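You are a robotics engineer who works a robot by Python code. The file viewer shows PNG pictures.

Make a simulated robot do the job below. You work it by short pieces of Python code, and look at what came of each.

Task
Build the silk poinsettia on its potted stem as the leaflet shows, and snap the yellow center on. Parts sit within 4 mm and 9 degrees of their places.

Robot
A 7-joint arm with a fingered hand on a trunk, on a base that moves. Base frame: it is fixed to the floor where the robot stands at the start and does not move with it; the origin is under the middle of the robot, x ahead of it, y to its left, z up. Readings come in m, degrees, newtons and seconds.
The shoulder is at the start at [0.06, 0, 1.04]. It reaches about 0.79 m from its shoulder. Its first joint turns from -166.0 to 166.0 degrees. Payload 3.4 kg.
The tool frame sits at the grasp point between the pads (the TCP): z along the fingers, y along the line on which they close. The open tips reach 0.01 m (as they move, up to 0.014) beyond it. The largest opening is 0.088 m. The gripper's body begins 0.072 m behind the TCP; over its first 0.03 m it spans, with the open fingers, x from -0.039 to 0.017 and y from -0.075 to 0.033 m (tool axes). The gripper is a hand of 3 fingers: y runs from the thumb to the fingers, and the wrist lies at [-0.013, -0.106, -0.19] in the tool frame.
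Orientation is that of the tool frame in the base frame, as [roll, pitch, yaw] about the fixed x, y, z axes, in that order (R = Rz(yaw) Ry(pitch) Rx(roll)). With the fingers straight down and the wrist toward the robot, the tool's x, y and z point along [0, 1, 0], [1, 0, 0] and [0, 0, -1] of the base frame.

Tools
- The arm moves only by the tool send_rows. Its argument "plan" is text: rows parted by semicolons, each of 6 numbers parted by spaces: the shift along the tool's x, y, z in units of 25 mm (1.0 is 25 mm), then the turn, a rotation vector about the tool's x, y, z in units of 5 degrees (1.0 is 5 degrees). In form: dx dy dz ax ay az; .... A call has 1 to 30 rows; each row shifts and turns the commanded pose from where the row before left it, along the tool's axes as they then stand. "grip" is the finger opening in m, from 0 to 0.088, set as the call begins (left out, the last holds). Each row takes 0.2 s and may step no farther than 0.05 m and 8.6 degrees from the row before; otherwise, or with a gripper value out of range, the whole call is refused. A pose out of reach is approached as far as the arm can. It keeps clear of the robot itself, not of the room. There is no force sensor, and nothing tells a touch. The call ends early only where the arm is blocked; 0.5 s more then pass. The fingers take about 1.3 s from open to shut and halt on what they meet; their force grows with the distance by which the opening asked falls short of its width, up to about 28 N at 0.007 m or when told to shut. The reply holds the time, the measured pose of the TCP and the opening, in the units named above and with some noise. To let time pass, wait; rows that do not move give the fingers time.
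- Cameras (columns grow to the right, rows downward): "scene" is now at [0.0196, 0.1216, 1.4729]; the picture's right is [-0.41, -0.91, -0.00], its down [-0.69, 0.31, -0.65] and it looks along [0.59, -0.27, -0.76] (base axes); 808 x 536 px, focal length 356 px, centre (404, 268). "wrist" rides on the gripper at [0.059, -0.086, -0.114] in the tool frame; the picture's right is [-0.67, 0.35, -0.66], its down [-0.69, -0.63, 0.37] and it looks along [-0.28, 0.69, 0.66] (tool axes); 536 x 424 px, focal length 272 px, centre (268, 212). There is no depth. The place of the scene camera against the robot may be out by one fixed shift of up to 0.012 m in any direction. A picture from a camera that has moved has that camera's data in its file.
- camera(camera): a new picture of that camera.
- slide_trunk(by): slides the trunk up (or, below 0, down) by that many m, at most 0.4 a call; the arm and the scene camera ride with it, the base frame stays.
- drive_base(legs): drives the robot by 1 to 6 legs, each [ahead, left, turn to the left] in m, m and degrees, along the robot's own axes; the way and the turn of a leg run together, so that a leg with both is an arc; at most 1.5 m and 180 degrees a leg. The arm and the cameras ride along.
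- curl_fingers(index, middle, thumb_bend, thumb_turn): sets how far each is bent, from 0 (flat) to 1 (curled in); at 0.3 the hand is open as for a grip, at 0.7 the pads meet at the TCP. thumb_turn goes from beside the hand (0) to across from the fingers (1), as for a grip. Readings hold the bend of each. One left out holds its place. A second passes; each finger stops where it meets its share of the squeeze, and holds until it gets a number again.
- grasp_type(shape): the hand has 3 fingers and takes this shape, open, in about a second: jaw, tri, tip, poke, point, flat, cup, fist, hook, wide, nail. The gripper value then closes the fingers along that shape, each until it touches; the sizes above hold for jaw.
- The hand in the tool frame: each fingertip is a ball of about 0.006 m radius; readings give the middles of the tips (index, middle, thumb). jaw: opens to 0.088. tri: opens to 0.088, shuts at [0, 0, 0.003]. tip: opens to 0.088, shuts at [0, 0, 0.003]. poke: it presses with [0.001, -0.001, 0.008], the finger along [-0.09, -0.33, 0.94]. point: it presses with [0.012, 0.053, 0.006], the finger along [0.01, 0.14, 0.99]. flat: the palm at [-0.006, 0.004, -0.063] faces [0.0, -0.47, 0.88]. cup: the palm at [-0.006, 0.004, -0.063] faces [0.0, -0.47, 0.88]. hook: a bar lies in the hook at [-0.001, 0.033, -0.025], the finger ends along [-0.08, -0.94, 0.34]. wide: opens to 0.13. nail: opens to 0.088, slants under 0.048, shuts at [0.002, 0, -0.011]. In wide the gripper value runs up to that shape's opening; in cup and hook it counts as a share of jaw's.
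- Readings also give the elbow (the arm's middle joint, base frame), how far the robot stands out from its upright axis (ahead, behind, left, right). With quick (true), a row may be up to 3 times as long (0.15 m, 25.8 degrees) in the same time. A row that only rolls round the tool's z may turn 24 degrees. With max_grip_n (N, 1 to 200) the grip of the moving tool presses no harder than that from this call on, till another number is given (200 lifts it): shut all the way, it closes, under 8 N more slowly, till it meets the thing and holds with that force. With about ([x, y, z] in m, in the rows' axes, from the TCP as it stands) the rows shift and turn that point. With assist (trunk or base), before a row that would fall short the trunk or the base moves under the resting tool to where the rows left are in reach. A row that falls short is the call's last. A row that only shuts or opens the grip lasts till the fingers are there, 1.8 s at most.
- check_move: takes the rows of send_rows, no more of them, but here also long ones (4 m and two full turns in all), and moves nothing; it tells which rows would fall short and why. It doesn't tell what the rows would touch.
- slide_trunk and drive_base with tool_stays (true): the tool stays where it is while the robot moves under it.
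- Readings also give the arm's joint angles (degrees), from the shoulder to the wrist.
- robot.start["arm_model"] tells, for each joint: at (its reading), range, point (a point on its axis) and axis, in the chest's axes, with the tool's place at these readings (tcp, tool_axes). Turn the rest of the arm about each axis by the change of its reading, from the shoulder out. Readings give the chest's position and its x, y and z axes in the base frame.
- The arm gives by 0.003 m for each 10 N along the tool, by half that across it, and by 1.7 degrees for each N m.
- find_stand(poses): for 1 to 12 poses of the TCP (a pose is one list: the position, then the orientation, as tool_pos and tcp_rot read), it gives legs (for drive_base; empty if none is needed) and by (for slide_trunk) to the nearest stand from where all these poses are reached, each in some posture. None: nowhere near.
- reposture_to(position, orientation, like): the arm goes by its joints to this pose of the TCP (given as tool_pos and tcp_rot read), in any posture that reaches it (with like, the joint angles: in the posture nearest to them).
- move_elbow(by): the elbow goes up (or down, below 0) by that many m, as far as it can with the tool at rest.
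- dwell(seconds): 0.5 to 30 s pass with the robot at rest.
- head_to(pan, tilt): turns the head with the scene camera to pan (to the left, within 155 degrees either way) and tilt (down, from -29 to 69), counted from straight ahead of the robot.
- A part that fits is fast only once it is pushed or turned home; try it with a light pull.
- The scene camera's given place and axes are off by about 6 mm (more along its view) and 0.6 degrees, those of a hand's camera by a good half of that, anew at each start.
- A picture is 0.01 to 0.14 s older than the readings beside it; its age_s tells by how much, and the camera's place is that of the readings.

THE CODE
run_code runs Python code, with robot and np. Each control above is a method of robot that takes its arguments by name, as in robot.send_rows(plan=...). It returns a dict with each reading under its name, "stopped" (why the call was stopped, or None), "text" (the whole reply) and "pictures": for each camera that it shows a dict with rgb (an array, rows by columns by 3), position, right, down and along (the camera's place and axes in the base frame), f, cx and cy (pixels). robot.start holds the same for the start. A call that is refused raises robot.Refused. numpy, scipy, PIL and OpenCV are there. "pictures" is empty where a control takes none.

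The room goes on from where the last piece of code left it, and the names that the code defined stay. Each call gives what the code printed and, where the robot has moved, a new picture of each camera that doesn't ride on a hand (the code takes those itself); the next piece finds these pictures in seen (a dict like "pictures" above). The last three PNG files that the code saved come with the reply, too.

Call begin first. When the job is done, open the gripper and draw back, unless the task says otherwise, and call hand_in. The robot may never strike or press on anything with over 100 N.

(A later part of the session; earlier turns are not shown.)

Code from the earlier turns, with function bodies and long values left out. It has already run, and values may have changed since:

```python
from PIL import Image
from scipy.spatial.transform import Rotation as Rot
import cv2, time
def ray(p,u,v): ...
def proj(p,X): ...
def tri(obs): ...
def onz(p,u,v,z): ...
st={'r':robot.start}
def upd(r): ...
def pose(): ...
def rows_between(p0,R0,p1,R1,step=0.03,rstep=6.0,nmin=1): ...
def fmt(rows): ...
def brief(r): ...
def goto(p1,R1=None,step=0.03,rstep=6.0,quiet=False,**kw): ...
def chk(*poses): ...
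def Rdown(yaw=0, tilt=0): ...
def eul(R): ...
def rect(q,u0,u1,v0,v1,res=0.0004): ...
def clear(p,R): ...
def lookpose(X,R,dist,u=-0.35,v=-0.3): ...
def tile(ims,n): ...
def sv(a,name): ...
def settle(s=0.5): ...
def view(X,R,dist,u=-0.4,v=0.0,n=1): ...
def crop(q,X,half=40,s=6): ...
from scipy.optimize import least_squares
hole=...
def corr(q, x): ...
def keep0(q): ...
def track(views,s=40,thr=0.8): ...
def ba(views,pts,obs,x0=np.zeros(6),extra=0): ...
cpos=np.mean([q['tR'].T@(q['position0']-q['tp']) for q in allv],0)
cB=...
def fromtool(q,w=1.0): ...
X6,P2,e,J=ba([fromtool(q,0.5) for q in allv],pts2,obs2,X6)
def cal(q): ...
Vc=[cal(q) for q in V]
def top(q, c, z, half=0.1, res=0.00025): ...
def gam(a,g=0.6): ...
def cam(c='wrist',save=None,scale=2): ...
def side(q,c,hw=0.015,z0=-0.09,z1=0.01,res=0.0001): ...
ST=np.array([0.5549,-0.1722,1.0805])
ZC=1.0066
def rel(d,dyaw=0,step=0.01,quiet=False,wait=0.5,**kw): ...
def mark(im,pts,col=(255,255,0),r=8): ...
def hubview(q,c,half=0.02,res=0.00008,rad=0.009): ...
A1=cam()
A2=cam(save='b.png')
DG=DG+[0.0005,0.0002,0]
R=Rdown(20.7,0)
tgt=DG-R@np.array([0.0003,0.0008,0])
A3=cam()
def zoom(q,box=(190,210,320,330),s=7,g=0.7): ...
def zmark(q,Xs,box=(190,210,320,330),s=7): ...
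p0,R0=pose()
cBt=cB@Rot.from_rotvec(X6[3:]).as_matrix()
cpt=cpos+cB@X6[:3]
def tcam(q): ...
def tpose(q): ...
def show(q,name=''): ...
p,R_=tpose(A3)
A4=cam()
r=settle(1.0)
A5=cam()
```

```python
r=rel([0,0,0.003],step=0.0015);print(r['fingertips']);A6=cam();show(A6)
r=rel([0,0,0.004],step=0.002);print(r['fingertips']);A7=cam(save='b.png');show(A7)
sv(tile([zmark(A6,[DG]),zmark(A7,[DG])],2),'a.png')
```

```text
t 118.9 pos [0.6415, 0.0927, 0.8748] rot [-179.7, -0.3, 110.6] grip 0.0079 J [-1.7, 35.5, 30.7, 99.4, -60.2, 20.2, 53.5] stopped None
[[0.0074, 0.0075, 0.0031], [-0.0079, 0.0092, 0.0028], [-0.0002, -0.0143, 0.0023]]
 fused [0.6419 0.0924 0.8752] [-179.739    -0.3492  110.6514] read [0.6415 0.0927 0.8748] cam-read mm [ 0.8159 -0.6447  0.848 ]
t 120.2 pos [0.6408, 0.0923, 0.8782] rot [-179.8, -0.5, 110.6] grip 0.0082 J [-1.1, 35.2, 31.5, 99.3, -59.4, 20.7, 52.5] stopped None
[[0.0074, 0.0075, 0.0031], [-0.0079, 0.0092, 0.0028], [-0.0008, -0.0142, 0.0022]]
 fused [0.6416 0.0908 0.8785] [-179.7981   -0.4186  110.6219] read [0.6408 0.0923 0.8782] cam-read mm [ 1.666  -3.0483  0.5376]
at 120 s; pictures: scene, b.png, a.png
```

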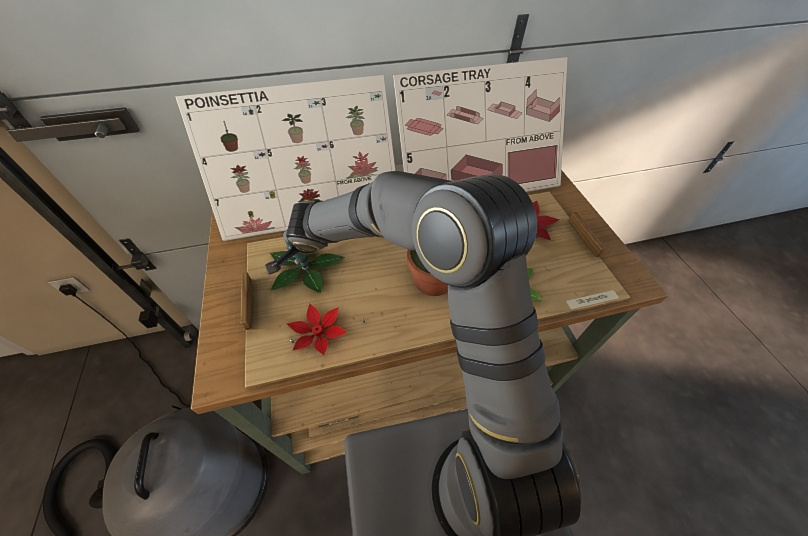

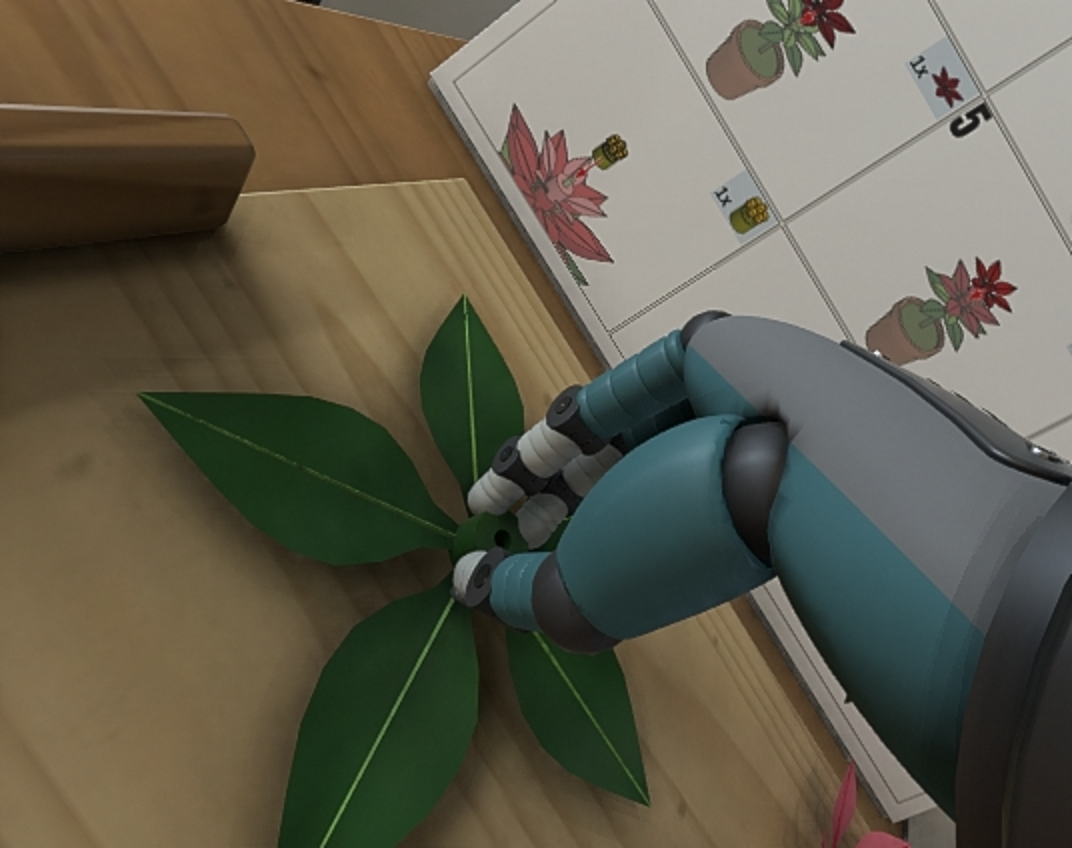

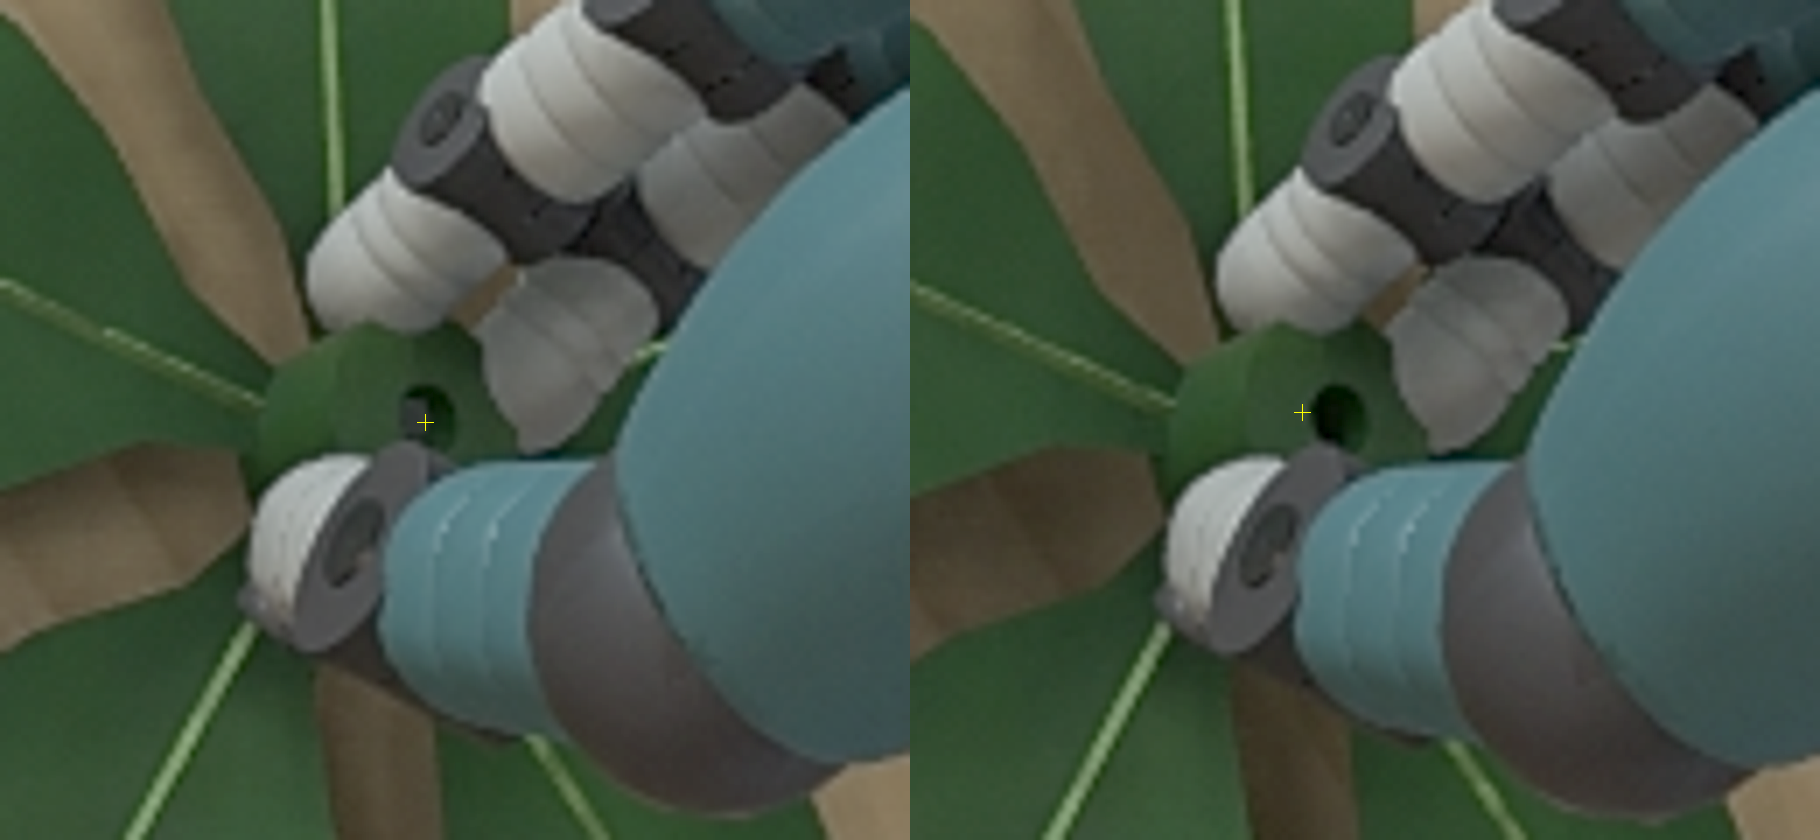

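```python
r=rel([0,0,0.015],step=0.003,quiet=True)
r=rel([0,0,0.03],step=0.01);print(r['fingertips']);A8=cam(save='b.png');show(A8)
def score(rgb,kind):
    a=cv2.GaussianBlur(rgb.astype(np.float32),(0,0),0.5);s=a.sum(2)+30
    if kind=='g': return (a[...,1]-a[...,0])/s-0.0
    return (a[...,0]-a[...,1])/s-0.17
def model(M,n=None):
    a=np.radians(np.arange(M['n'])*360/M['n'])
    return np.stack([M['r']*np.cos(a),M['r']*np.sin(a),np.full(M['n'],M['dz'])],1)
def findtip(q,Xt,Xc,kind,rad=7,thr=0.0):
    u=proj(q,Xt);d=u-proj(q,Xc+0.7*(Xt-Xc));d/=np.linalg.norm(d)
    if not(6<u[0]<530 and 6<u[1]<418):return None
    sc=score(q['rgb'],kind);n=np.array([-d[1],d[0]])
    A,B=np.meshgrid(np.arange(-rad-6,rad,0.25),np.arange(-rad,rad,0.25))
    m=(u+A[...,None]*d+B[...,None]*n-0.5).astype(np.float32)
    mk=cv2.remap(sc,m[...,0],m[...,1],cv2.INTER_LINEAR,borderValue=-1)>thr
    cols=np.where(mk.sum(0)>0)[0]
    if len(cols)<8 or cols.max()>=mk.shape[1]-1:return None
    c=cols.max();b=B[:,max(0,c-6):c+1][mk[:,max(0,c-6):c+1]].mean()
    return u+A[0,c]*d+b*n
def fitpose(q,M,c0,R0,obs,hole=None,prior=(0.01,0.2)):
    Pm=model(M)
    def f(x):
        R=Rot.from_rotvec(x[3:]).as_matrix()@R0;c=c0+x[:3]
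        e=[proj(q,c+R@Pm[k])-uv for k,uv in obs.items()]
        if hole is not None:e.append(3*(proj(q,c)-hole))
        return np.r_[np.ravel(e),x[:3]/prior[0]*0.5,x[3:]/prior[1]*0.5]
    s=least_squares(f,np.zeros(6));return c0+s.x[:3],Rot.from_rotvec(s.x[3:]).as_matrix()@R0,s.fun[:-6]
def Rz(a):return Rot.from_euler('z',a,degrees=True).as_matrix()
def alltips(q,M,c,R,kind,skip=(),**kw):
    o={}
    for k,t in enumerate(model(M)):
        if k in skip: continue
        u=findtip(q,c+R@t,c,kind,**kw)
        if u is not None:o[k]=u
    return o
Mdg=dict(n=5,r=0.0875,dz=-0.0083)
for q in Vc+[A1,A2,A4]:
    o=alltips(q,Mdg,DG,Rz(-15.3),'g')
    out=[]
    for k,u in o.items():
        X=onz(q,*u,DG[2]+Mdg['dz'])-DG;out.append((k,round(np.hypot(*X[:2])*1000,1),round((np.degrees(np.arctan2(X[1],X[0]))+36)%72-36,1)))
    print([tuple(float(v) for v in t) for t in out])
sv(tile([zoom(A8,(225,250,275,295),16,0.55)],1),'a.png')
```

```text
t 123.9 pos [0.6415, 0.0929, 0.9229] rot [-179.8, -0.5, 110.6] grip 0.0063 J [4.3, 31.7, 38.7, 97.7, -51.2, 26.5, 43.6] stopped None
[[0.0086, 0.0069, 0.0035], [-0.0079, 0.0087, 0.0042], [-0.0003, -0.0137, 0.0034]]
 fused [0.6419 0.0924 0.9229] [-179.8307   -0.4306  110.6242] read [0.6415 0.0929 0.9229] cam-read mm [ 0.8723 -1.0509  0.0085]
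[(0.0, 86.9, -15.7), (1.0, 87.0, -15.3), (3.0, 87.7, -15.4)]
[(0.0, 87.3, -15.4), (1.0, 87.6, -15.4), (2.0, 87.7, -15.3), (3.0, 87.6, -15.4), (4.0, 87.1, -15.7)]
[(0.0, 86.2, -15.9), (1.0, 86.7, -14.9), (3.0, 88.2, -15.5), (4.0, 87.8, -16.0)]
[(0.0, 86.6, -15.6), (1.0, 86.8, -15.2), (2.0, 87.6, -15.1), (4.0, 87.5, -15.8)]
[(0.0, 86.4, -16.1), (1.0, 86.3, -15.0), (4.0, 88.0, -15.9)]
[(0.0, 84.9, -16.4), (1.0, 84.8, -14.4), (3.0, 88.9, -15.5), (4.0, 87.2, -16.7)]
[(0.0, 86.4, -15.7), (1.0, 86.6, -15.2)]
[(1.0, 87.1, -14.7), (2.0, 88.5, -15.3), (4.0, 86.8, -16.0)]
[(1.0, 85.9, -15.2), (2.0, 87.5, -15.2), (4.0, 88.7, -15.8)]
at 124 s; pictures: scene, b.png, a.png
```

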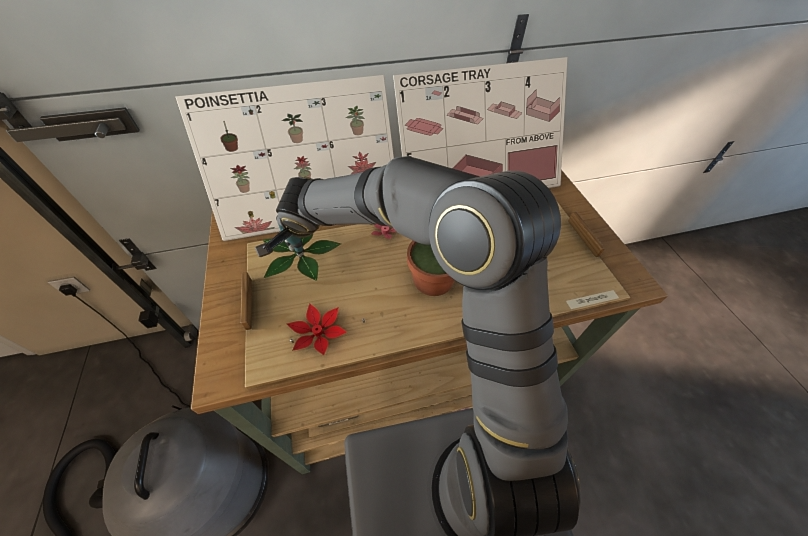

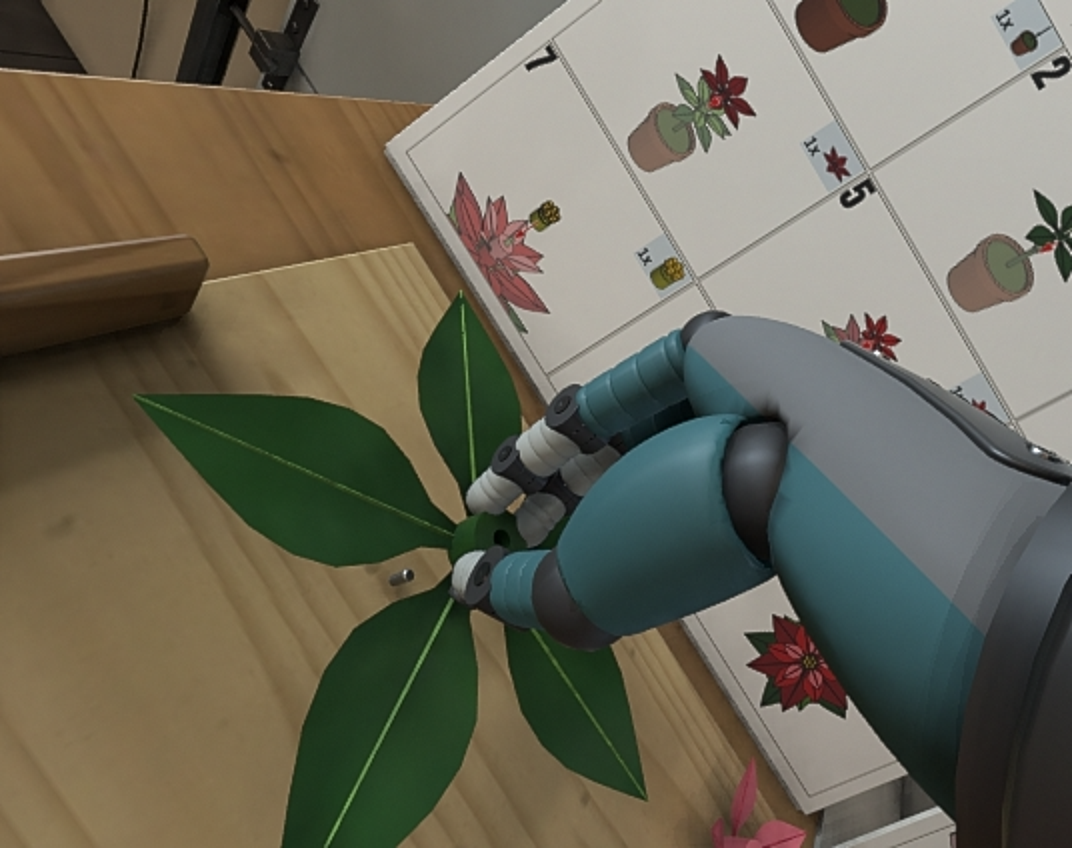

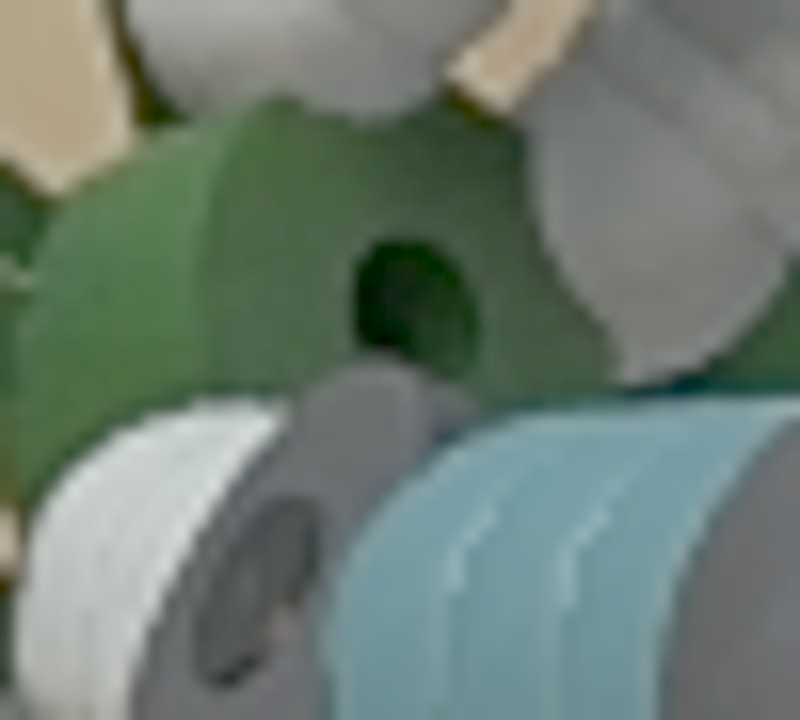

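```python
hA4=np.array([190+414/7,210+413/7]);hA2=proj(A2,DG+[0,0.0005,0]);hA1=proj(A1,DG+[-0.0002,-0.0007,0])
data=[(q,np.array(h),alltips(q,Mdg,DG,Rz(-15.3),'g')) for q,h in zip(Vc+[A1,A2,A4],hole+[hA1,hA2,hA4])]
def calib_model(data,M,z,yaw):
    def f(x):
        M2=dict(M,r=x[0],dz=x[1]);e=[]
        for q,h,o in data:
            c=onz(q,*h,z);Pm=model(M2)@Rz(x[2]).T
            e+=[proj(q,c+Pm[k])-u for k,u in o.items()]
        return np.ravel(e)
    s=least_squares(f,[M['r'],M['dz'],yaw],loss='soft_l1',x_scale=[0.001,0.001,1]);print('model',s.x,'rms',s.fun.std())
    return dict(M,r=s.x[0],dz=s.x[1]),s.x[2]
Mdg,ydg=calib_model(data,Mdg,DG[2],-15.3)
def inhand(q,M,kind,c_t,R_t,hole,skip=(),**kw):
    t=tcam(q);o=alltips(t,M,c_t,R_t,kind,skip,**kw)
    c,R,e=fitpose(t,M,c_t,R_t,o,hole)
    ax=R[:,2];print('hub top (tool) mm',c*1000,'axis tilt deg (x,y)',np.degrees(ax[:2]),'bottom',(c-0.013*ax)*1000,'tips',list(o),'res',np.round(e,1))
    return c,R,o
p,R_=tpose(A4)
c4,R4,o=inhand(A4,Mdg,'g',R_.T@(DG-p),R_.T@Rz(ydg),hA4,skip=(0,3))
c8,R8,o=inhand(A8,Mdg,'g',c4,R4,np.array([251.0,269.9]),skip=(0,3))
print(eul(tpose(A8)[1]@R8))
```

```text
model [  0.0879  -0.0094 -15.4496] rms 0.46701381588350616
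hub top (tool) mm [ 0.4518 -0.1542  1.8233] axis tilt deg (x,y) [0.875  0.5873] bottom [ 0.2533 -0.2875 14.8211] tips [1, 2, 4] res [-0.  -0.1  0.1 -0.1  0.1 -0.  -0.   0. ]
hub top (tool) mm [-0.4442 -0.2184  1.1367] axis tilt deg (x,y) [-0.2047  0.3854] bottom [-0.3978 -0.3058 14.1363] tips [1, 2, 4] res [-0.1 -0.1  0.   0.2 -0.2  0.2  0.1 -0.1]
[np.float64(0.1944463408890629), np.float64(0.8206547566362781), np.float64(-14.918955632453823)]
at 124 s; pictures: none, as the robot has not moved
```

```python
R=Rdown(20.2,0)
goto([0.63,0.08,1.13],R,quiet=True)
goto([ST[0],ST[1],1.13],R,quiet=True);settle()
cb=c8-0.013*R8[:,2]
tgt=ST+[0,0,0.022]-R@cb
goto(tgt,R,step=0.01);settle();B1=cam(save='b.png');show(B1)
def stemview(q,ST_=None):
    S=ST if ST_ is None else ST_
    im,rt=side(q,S,0.02,-0.09,0.01,0.0001)
    im=gam(im,0.7)
    for x in (175,225): 
        for y in range(100,840,20): cv2.circle(im,(x,y),1,(255,0,255),-1)
    return mark(im,[(200,100),(200,839)]),rt
im,rt=stemview(B1);print(rt);sv(im,'a.png')
```

```text
t 130.6 pos [0.5549, -0.1712, 1.1164] rot [179.8, -0.3, 110.3] grip 0.006 J [52.9, -12.2, 33.2, 105.6, 34.8, 58.4, -50.4] stopped None
 fused [ 0.5554 -0.1722  1.1167] [179.782   -0.207  110.2733] read [ 0.555  -0.1715  1.1164] cam-read mm [ 0.7859 -1.3676  0.6128]
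[-0.2529 -0.9675  0.    ]
at 131 s; pictures: scene, b.png, a.png
```

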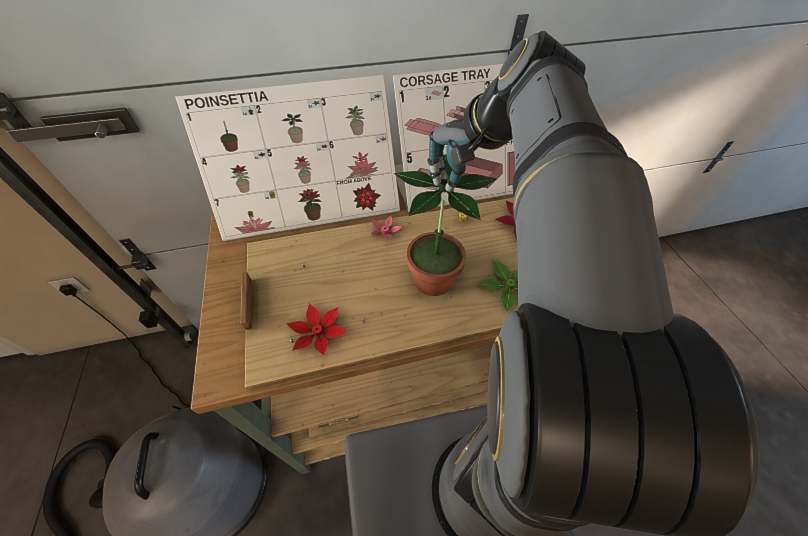

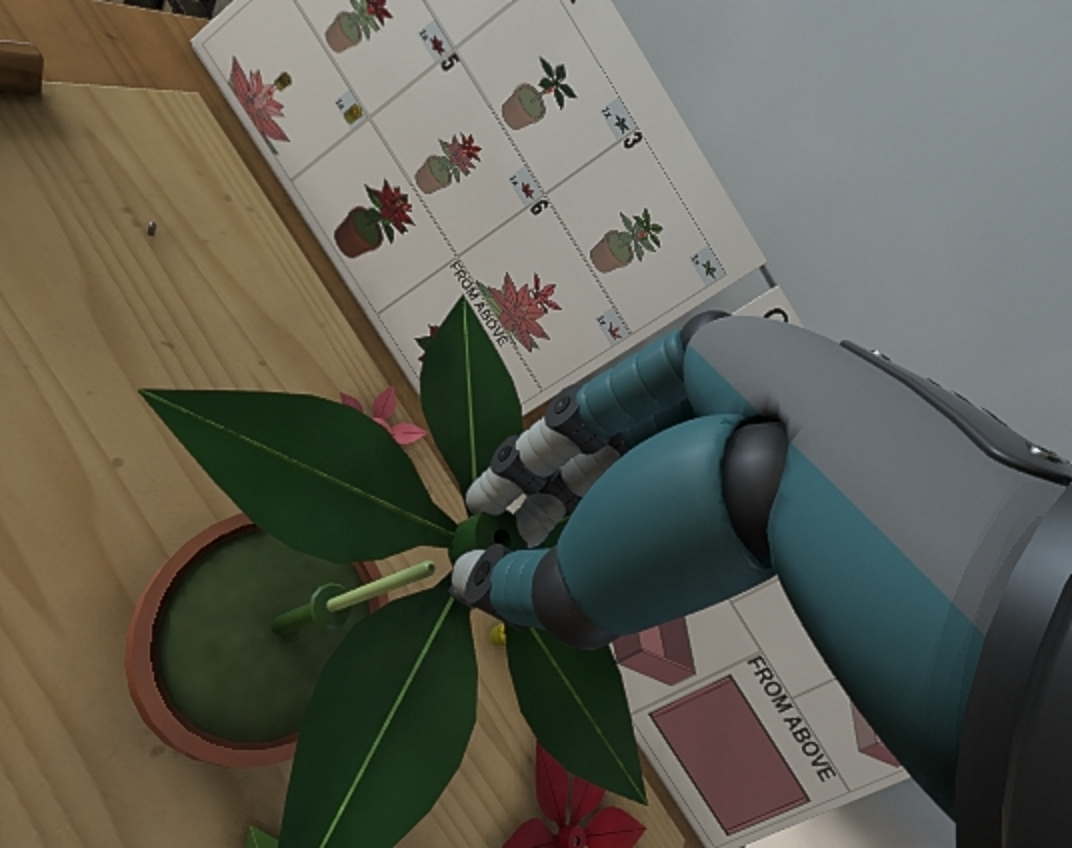

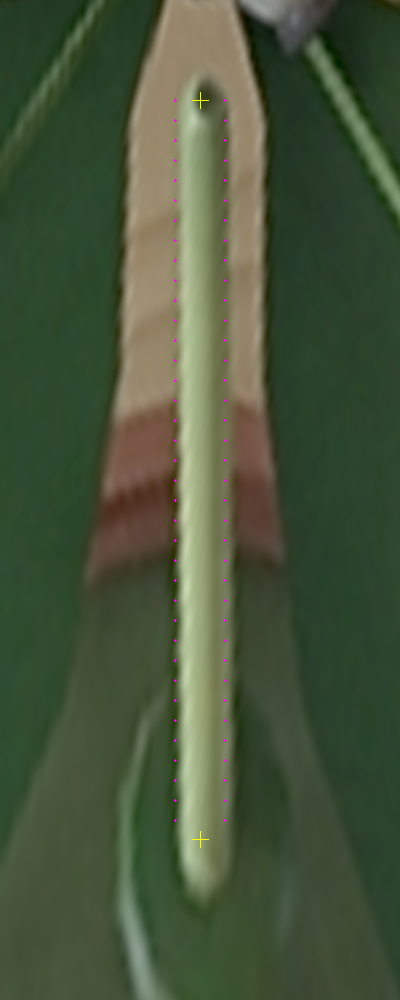

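```python
def up(q,c,h,s=8):
    a=(np.arange(-h*s,h*s+1))/s
    U,W_=np.meshgrid(c[0]+a-0.5,c[1]+a-0.5)
    return cv2.remap(q['rgb'],U.astype(np.float32),W_.astype(np.float32),cv2.INTER_CUBIC)
def trackpt(q0,u0_,q1,guess=None,h=4,srch=5):
    guess=u0_ if guess is None else guess
    cc=cv2.matchTemplate(up(q1,guess,h+srch).astype(np.float32),up(q0,u0_,h).astype(np.float32),cv2.TM_CCOEFF_NORMED)
    y,x=np.unravel_index(cc.argmax(),cc.shape);return np.array(guess)+np.array([x,y])/8-srch,cc.max()
h8=np.array([251.0,269.9])
hB,s_=trackpt(A8,h8-[0,2],B1);hB=hB+[0,2];print(hB,s_)
cB1,RB1,o=inhand(B1,Mdg,'g',c8,R8,hB,skip=(0,3),thr=0.015)
print(o)
def offs(q,c,R,S):
    p,Rt=tpose(q);b=p+Rt@(c-0.013*R[:,2]);Rw=Rt@R
    print('bottom',b,'stem-bottom mm',(S-b)*1000,'part rpy',np.array(eul(Rw)));return S-b
Sq=ST+0.0005*rt
d=offs(B1,cB1,RB1,Sq)
sv(mark(zoom(B1,(40,120,340,424),3),[(np.array(u)-[40,120])*3 for u in list(o.values())+[hB]],r=5),'a.png')
```

```text
[251.25  269.525] 0.9529903
hub top (tool) mm [-0.8696  0.5949  1.9236] axis tilt deg (x,y) [0.0067 1.1769] bottom [-0.8711  0.3279 14.9208] tips [1, 2, 4] res [-0.  -0.1  0.   0.   0.   0.  -0.  -0. ]
{1: array([231.1986, 147.9548]), 2: array([ 70.3996, 195.6548]), 4: array([322.1566, 401.5022])}
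bottom [ 0.556  -0.1728  1.1018] stem-bottom mm [ -1.2633   0.1334 -21.2839] part rpy [ -0.4096   0.89   -16.2411]
at 131 s; pictures: a.png
```

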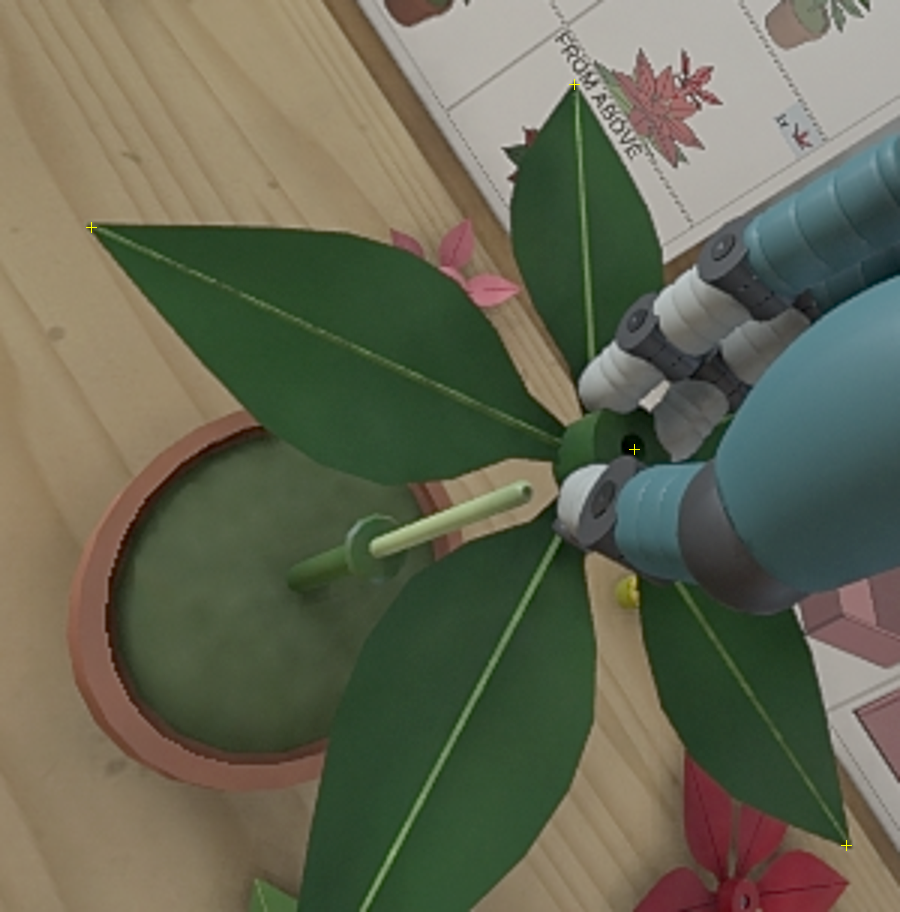

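```python
r=rel([-0.0009,0.0001,-0.016],step=0.004);B2=cam();show(B2)
hB2,s_=trackpt(A8,h8-[0,2],B2);hB2=hB2+[0,2];print(hB2,s_)
cB2,RB2,o=inhand(B2,Mdg,'g',c8,R8,hB2,skip=(0,3),thr=0.005)
d=offs(B2,cB2,RB2,ST)
im,rt=stemview(B2)
def colview(q,S=None,z=None):
    S=ST if S is None else S
    c=np.array([S[0],S[1],ZC if z is None else z]);return hubview(q,c,0.02,0.00008,0.0085)
sv(tile([im,tile([colview(B1),colview(B2)],1)],2),'a.png')
```

```text
t 133.0 pos [0.5544, -0.1727, 1.1021] rot [179.8, -0.2, 110.3] grip 0.0076 J [52.3, -12.3, 32.9, 108.5, 35.6, 56.0, -52.0] stopped None
 fused [ 0.5547 -0.1721  1.1019] [179.7818  -0.2136 110.2439] read [ 0.5544 -0.1727  1.1021] cam-read mm [ 0.5506  1.1546 -0.3004]
[251.    268.775] 0.96198153
hub top (tool) mm [-0.4053  0.6244  1.6647] axis tilt deg (x,y) [ 1.2031 -0.2377] bottom [-0.6783  0.6783 14.6617] tips [1, 2, 4] res [ 0.5  0.5 -0.3 -0.3  0.2 -0.5 -0.1  0.2]
bottom [ 0.5556 -0.1725  1.0873] stem-bottom mm [-0.6798  0.2538 -6.7884] part rpy [ -0.5019  -0.9671 -17.5944]
at 133 s; pictures: scene, a.png
```

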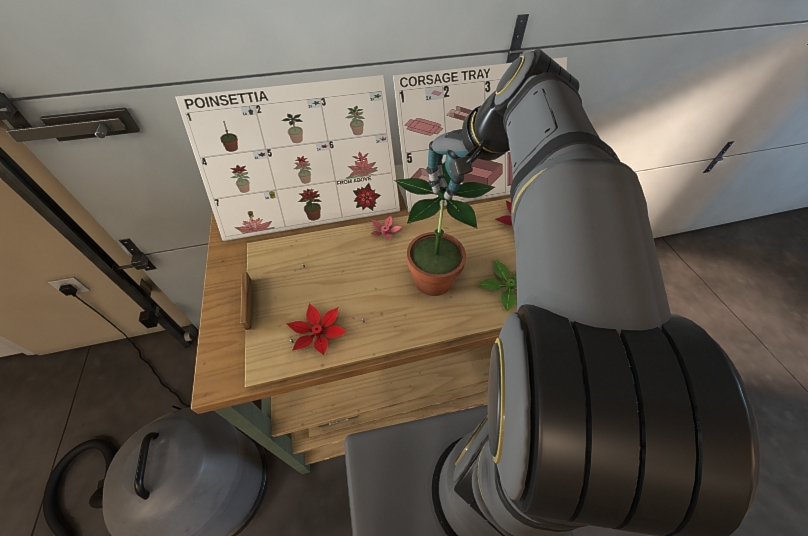

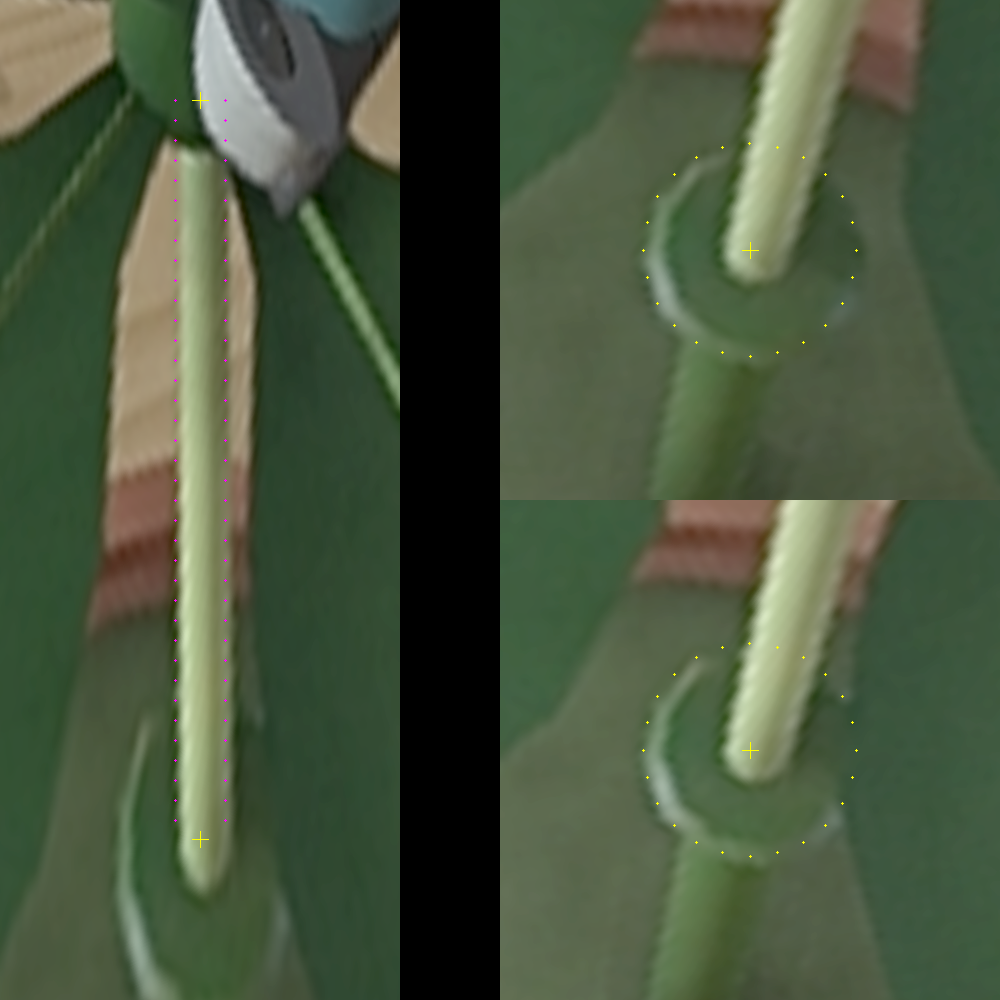

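```python
r=rel([-0.0008,-0.0001,-0.004],step=0.002,wait=0,quiet=True)
r=rel([0,0,-0.007],step=0.001);B3=cam(save='b.png');show(B3);print(r['fingertips'])
hB3,s_=trackpt(A8,h8-[0,2],B3);hB3=hB3+[0,2];print(hB3,s_)
cB3,RB3,o=inhand(B3,Mdg,'g',cB2,RB2,hB3,skip=(0,3),thr=0.005)
d=offs(B3,cB3,RB3,ST)
im,rt=stemview(B3)
sv(tile([im,tile([colview(B3),zoom(B3,(225,250,275,295),10,0.55)],1)],2),'a.png')
```

```text
t 136.1 pos [0.5537, -0.1723, 1.0915] rot [179.7, -0.2, 110.3] grip 0.0076 J [51.8, -12.4, 32.6, 110.5, 36.4, 54.3, -53.3] stopped None
 fused [ 0.5541 -0.1724  1.0916] [179.6965  -0.1786 110.2673] read [ 0.5537 -0.1723  1.0915] cam-read mm [ 0.8503 -0.1456  0.1768]
[[0.0086, 0.0069, 0.0035], [-0.0068, 0.0088, 0.0027], [-0.0003, -0.0137, 0.0034]]
[251.625 268.65 ] 0.9385931
hub top (tool) mm [-0.4952  0.758   1.2077] axis tilt deg (x,y) [0.8144 0.4449] bottom [-0.68   0.657 14.206] tips [1, 2, 4] res [ 0.5  0.7 -0.5  0.3 -0.5  0.   0.3 -0.3]
bottom [ 0.555  -0.1727  1.0774] stem-bottom mm [-0.1323  0.5155  3.116 ] part rpy [ -0.6005  -0.2522 -15.0554]
at 136 s; pictures: scene, b.png, a.png
```

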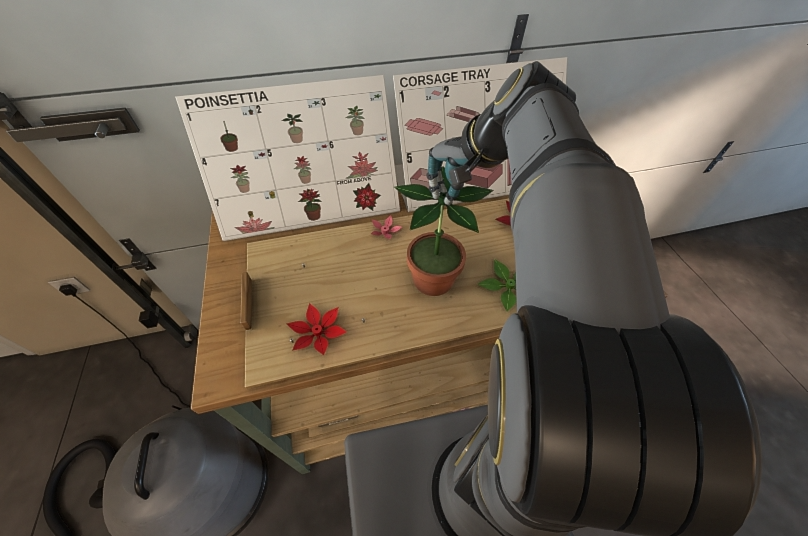

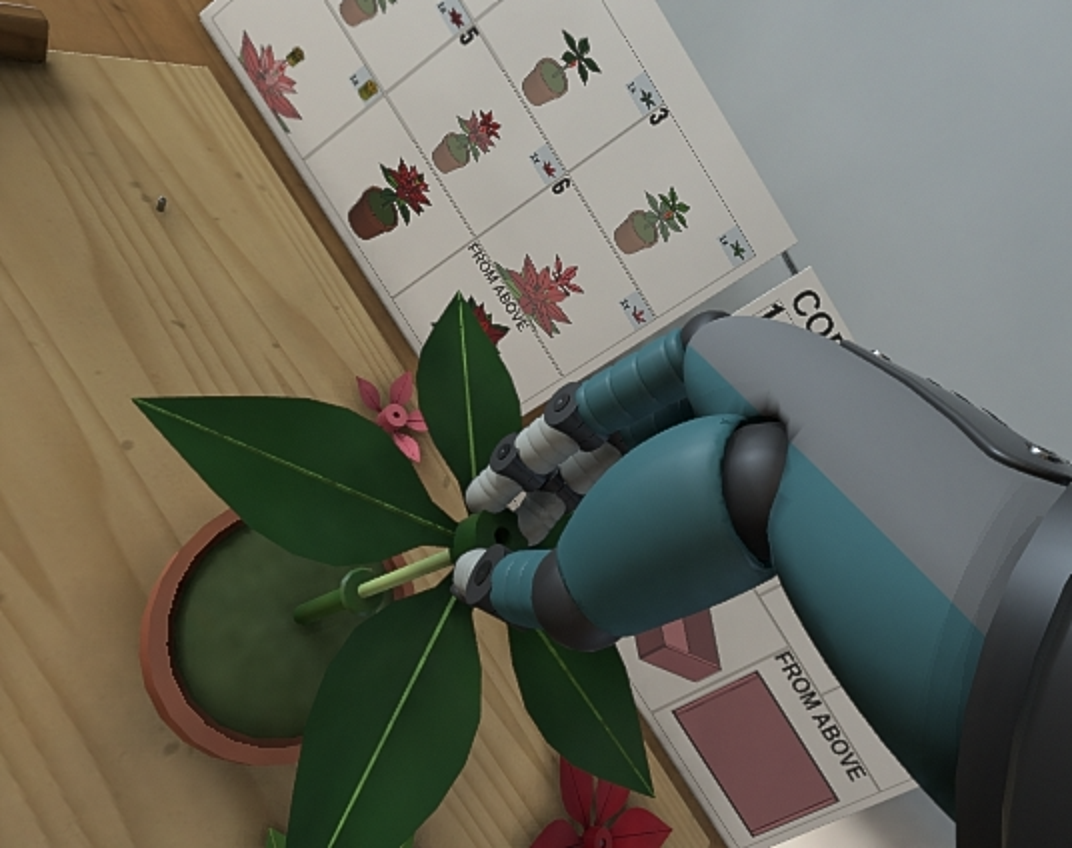

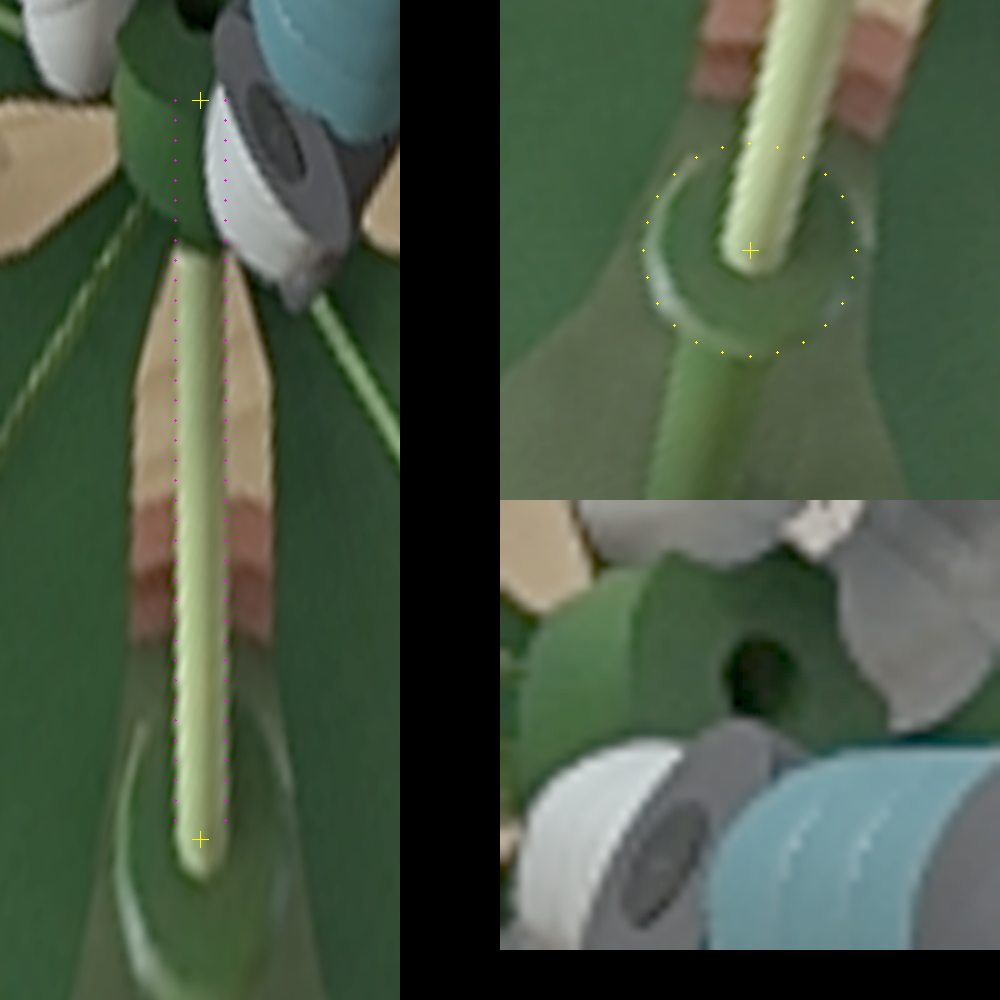

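```python
r=rel([0,0,-0.006],step=0.001);B4=cam();show(B4)
hB4,s_=trackpt(A8,h8-[0,2],B4);hB4=hB4+[0,2];print(hB4,s_)
cB4,RB4,o=inhand(B4,Mdg,'g',cB3,RB3,hB4,skip=(0,3),thr=0.005)
ims=[zoom(B4)]
if abs(cB4[2]-cB3[2])<0.0015 and r['tool_pos'][2]<1.087:
    r=rel([0,0,-0.010],step=0.001);B5=cam(save='b.png');show(B5);ims.append(zoom(B5))
sv(tile(ims,2),'a.png')
```

```text
t 138.1 pos [0.5541, -0.1718, 1.0838] rot [179.8, -0.2, 110.3] grip 0.0079 J [51.5, -12.3, 32.6, 111.7, 36.8, 53.2, -53.9] stopped None
 fused [ 0.5538 -0.172   1.0838] [179.7901  -0.2032 110.2514] read [ 0.5541 -0.1718  1.0838] cam-read mm [-0.6591 -0.3691  0.0965]
[251.75 268.4 ] 0.9394603
hub top (tool) mm [-0.5201  0.9267  1.2804] axis tilt deg (x,y) [0.855  1.0186] bottom [-0.7141  0.6956 14.2769] tips [1, 2, 4] res [ 0.2  0.3 -0.2  0.1 -0.2 -0.   0.1 -0.1]
t 140.9 pos [0.553, -0.1723, 1.0756] rot [179.8, -0.2, 110.3] grip 0.0084 J [51.2, -11.9, 32.5, 113.2, 37.2, 51.6, -54.8] stopped None
 fused [ 0.5531 -0.1721  1.0751] [179.8447  -0.2232 110.2794] read [ 0.553  -0.1723  1.0756] cam-read mm [ 0.1373  0.4287 -0.9063]
at 141 s; pictures: scene, b.png, a.png
```

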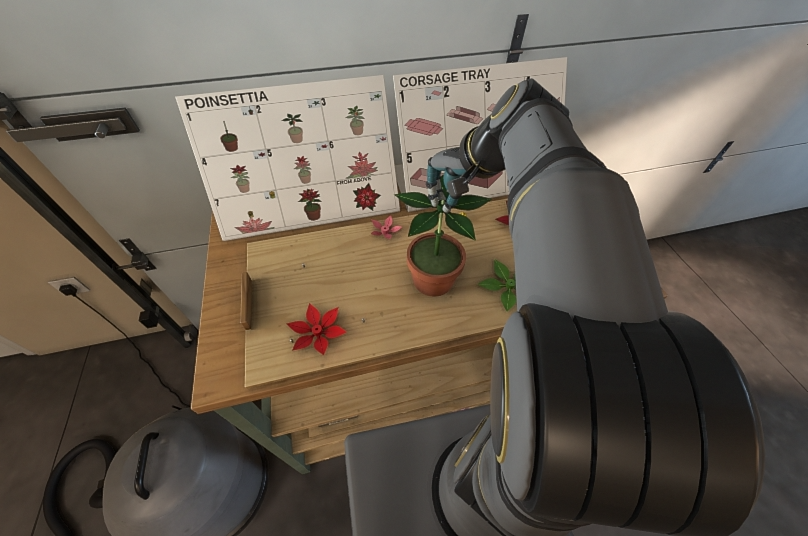

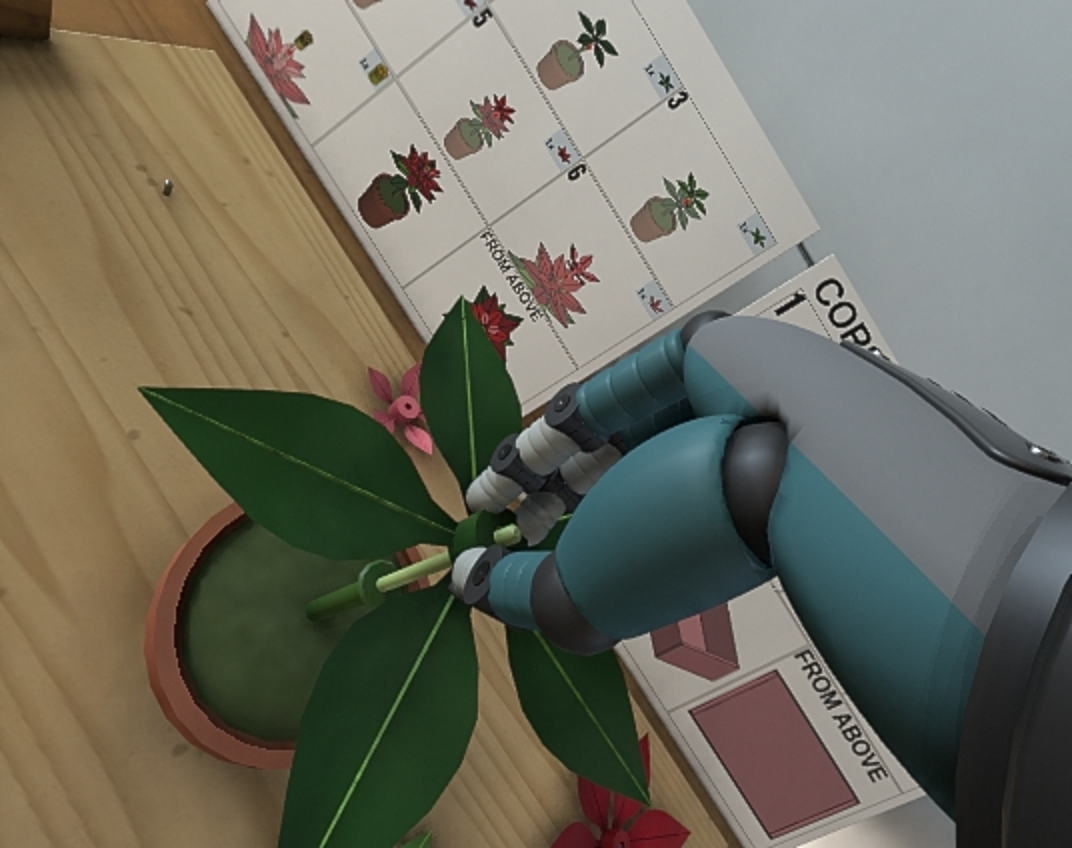

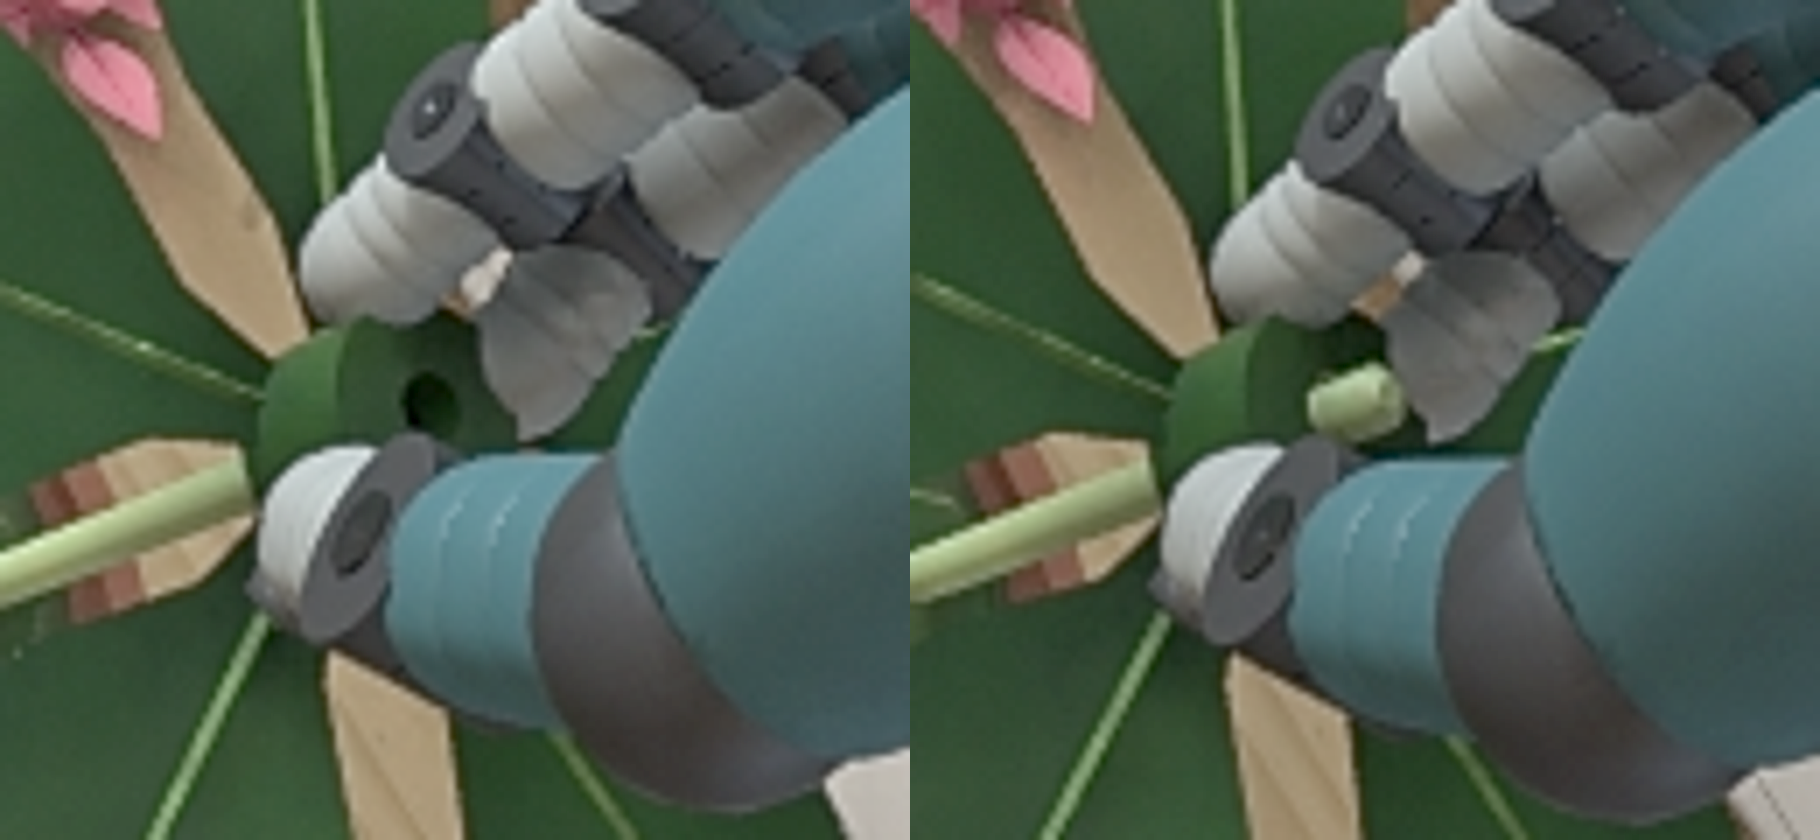

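```python
def slide(z,xy,step=0.002,gain=0.7):
    q=cam();p,_=tpose(q)
    d=np.array([gain*(xy[0]-p[0]),gain*(xy[1]-p[1]),z-p[2]])
    r=rel(d,step=step,quiet=True);q=cam();show(q);return q
xy=np.array([0.5539,-0.1721])
B6=slide(1.055,xy)
B7=slide(1.034,xy)
sv(tile([stemview(B6)[0],stemview(B7)[0],tile([colview(B6),colview(B7)],1)],3),'a.png')
sv(zoom(B7,(100,170,380,390),4),'b.png');print(st['r']['fingertips'])
```

```text
fused [ 0.5536 -0.1719  1.0556] [179.7959  -0.2093 110.2784] read [ 0.5534 -0.1719  1.0559] cam-read mm [ 0.3359  0.04   -0.5332]
 fused [ 0.553  -0.1714  1.0332] [179.8202  -0.2512 110.323 ] read [ 0.5523 -0.1713  1.0329] cam-read mm [ 1.3979 -0.2671  0.5116]
[[0.0086, 0.0069, 0.0035], [-0.0082, 0.0091, 0.0025], [0.0, -0.0142, 0.0023]]
at 147 s; pictures: scene, a.png, b.png
```

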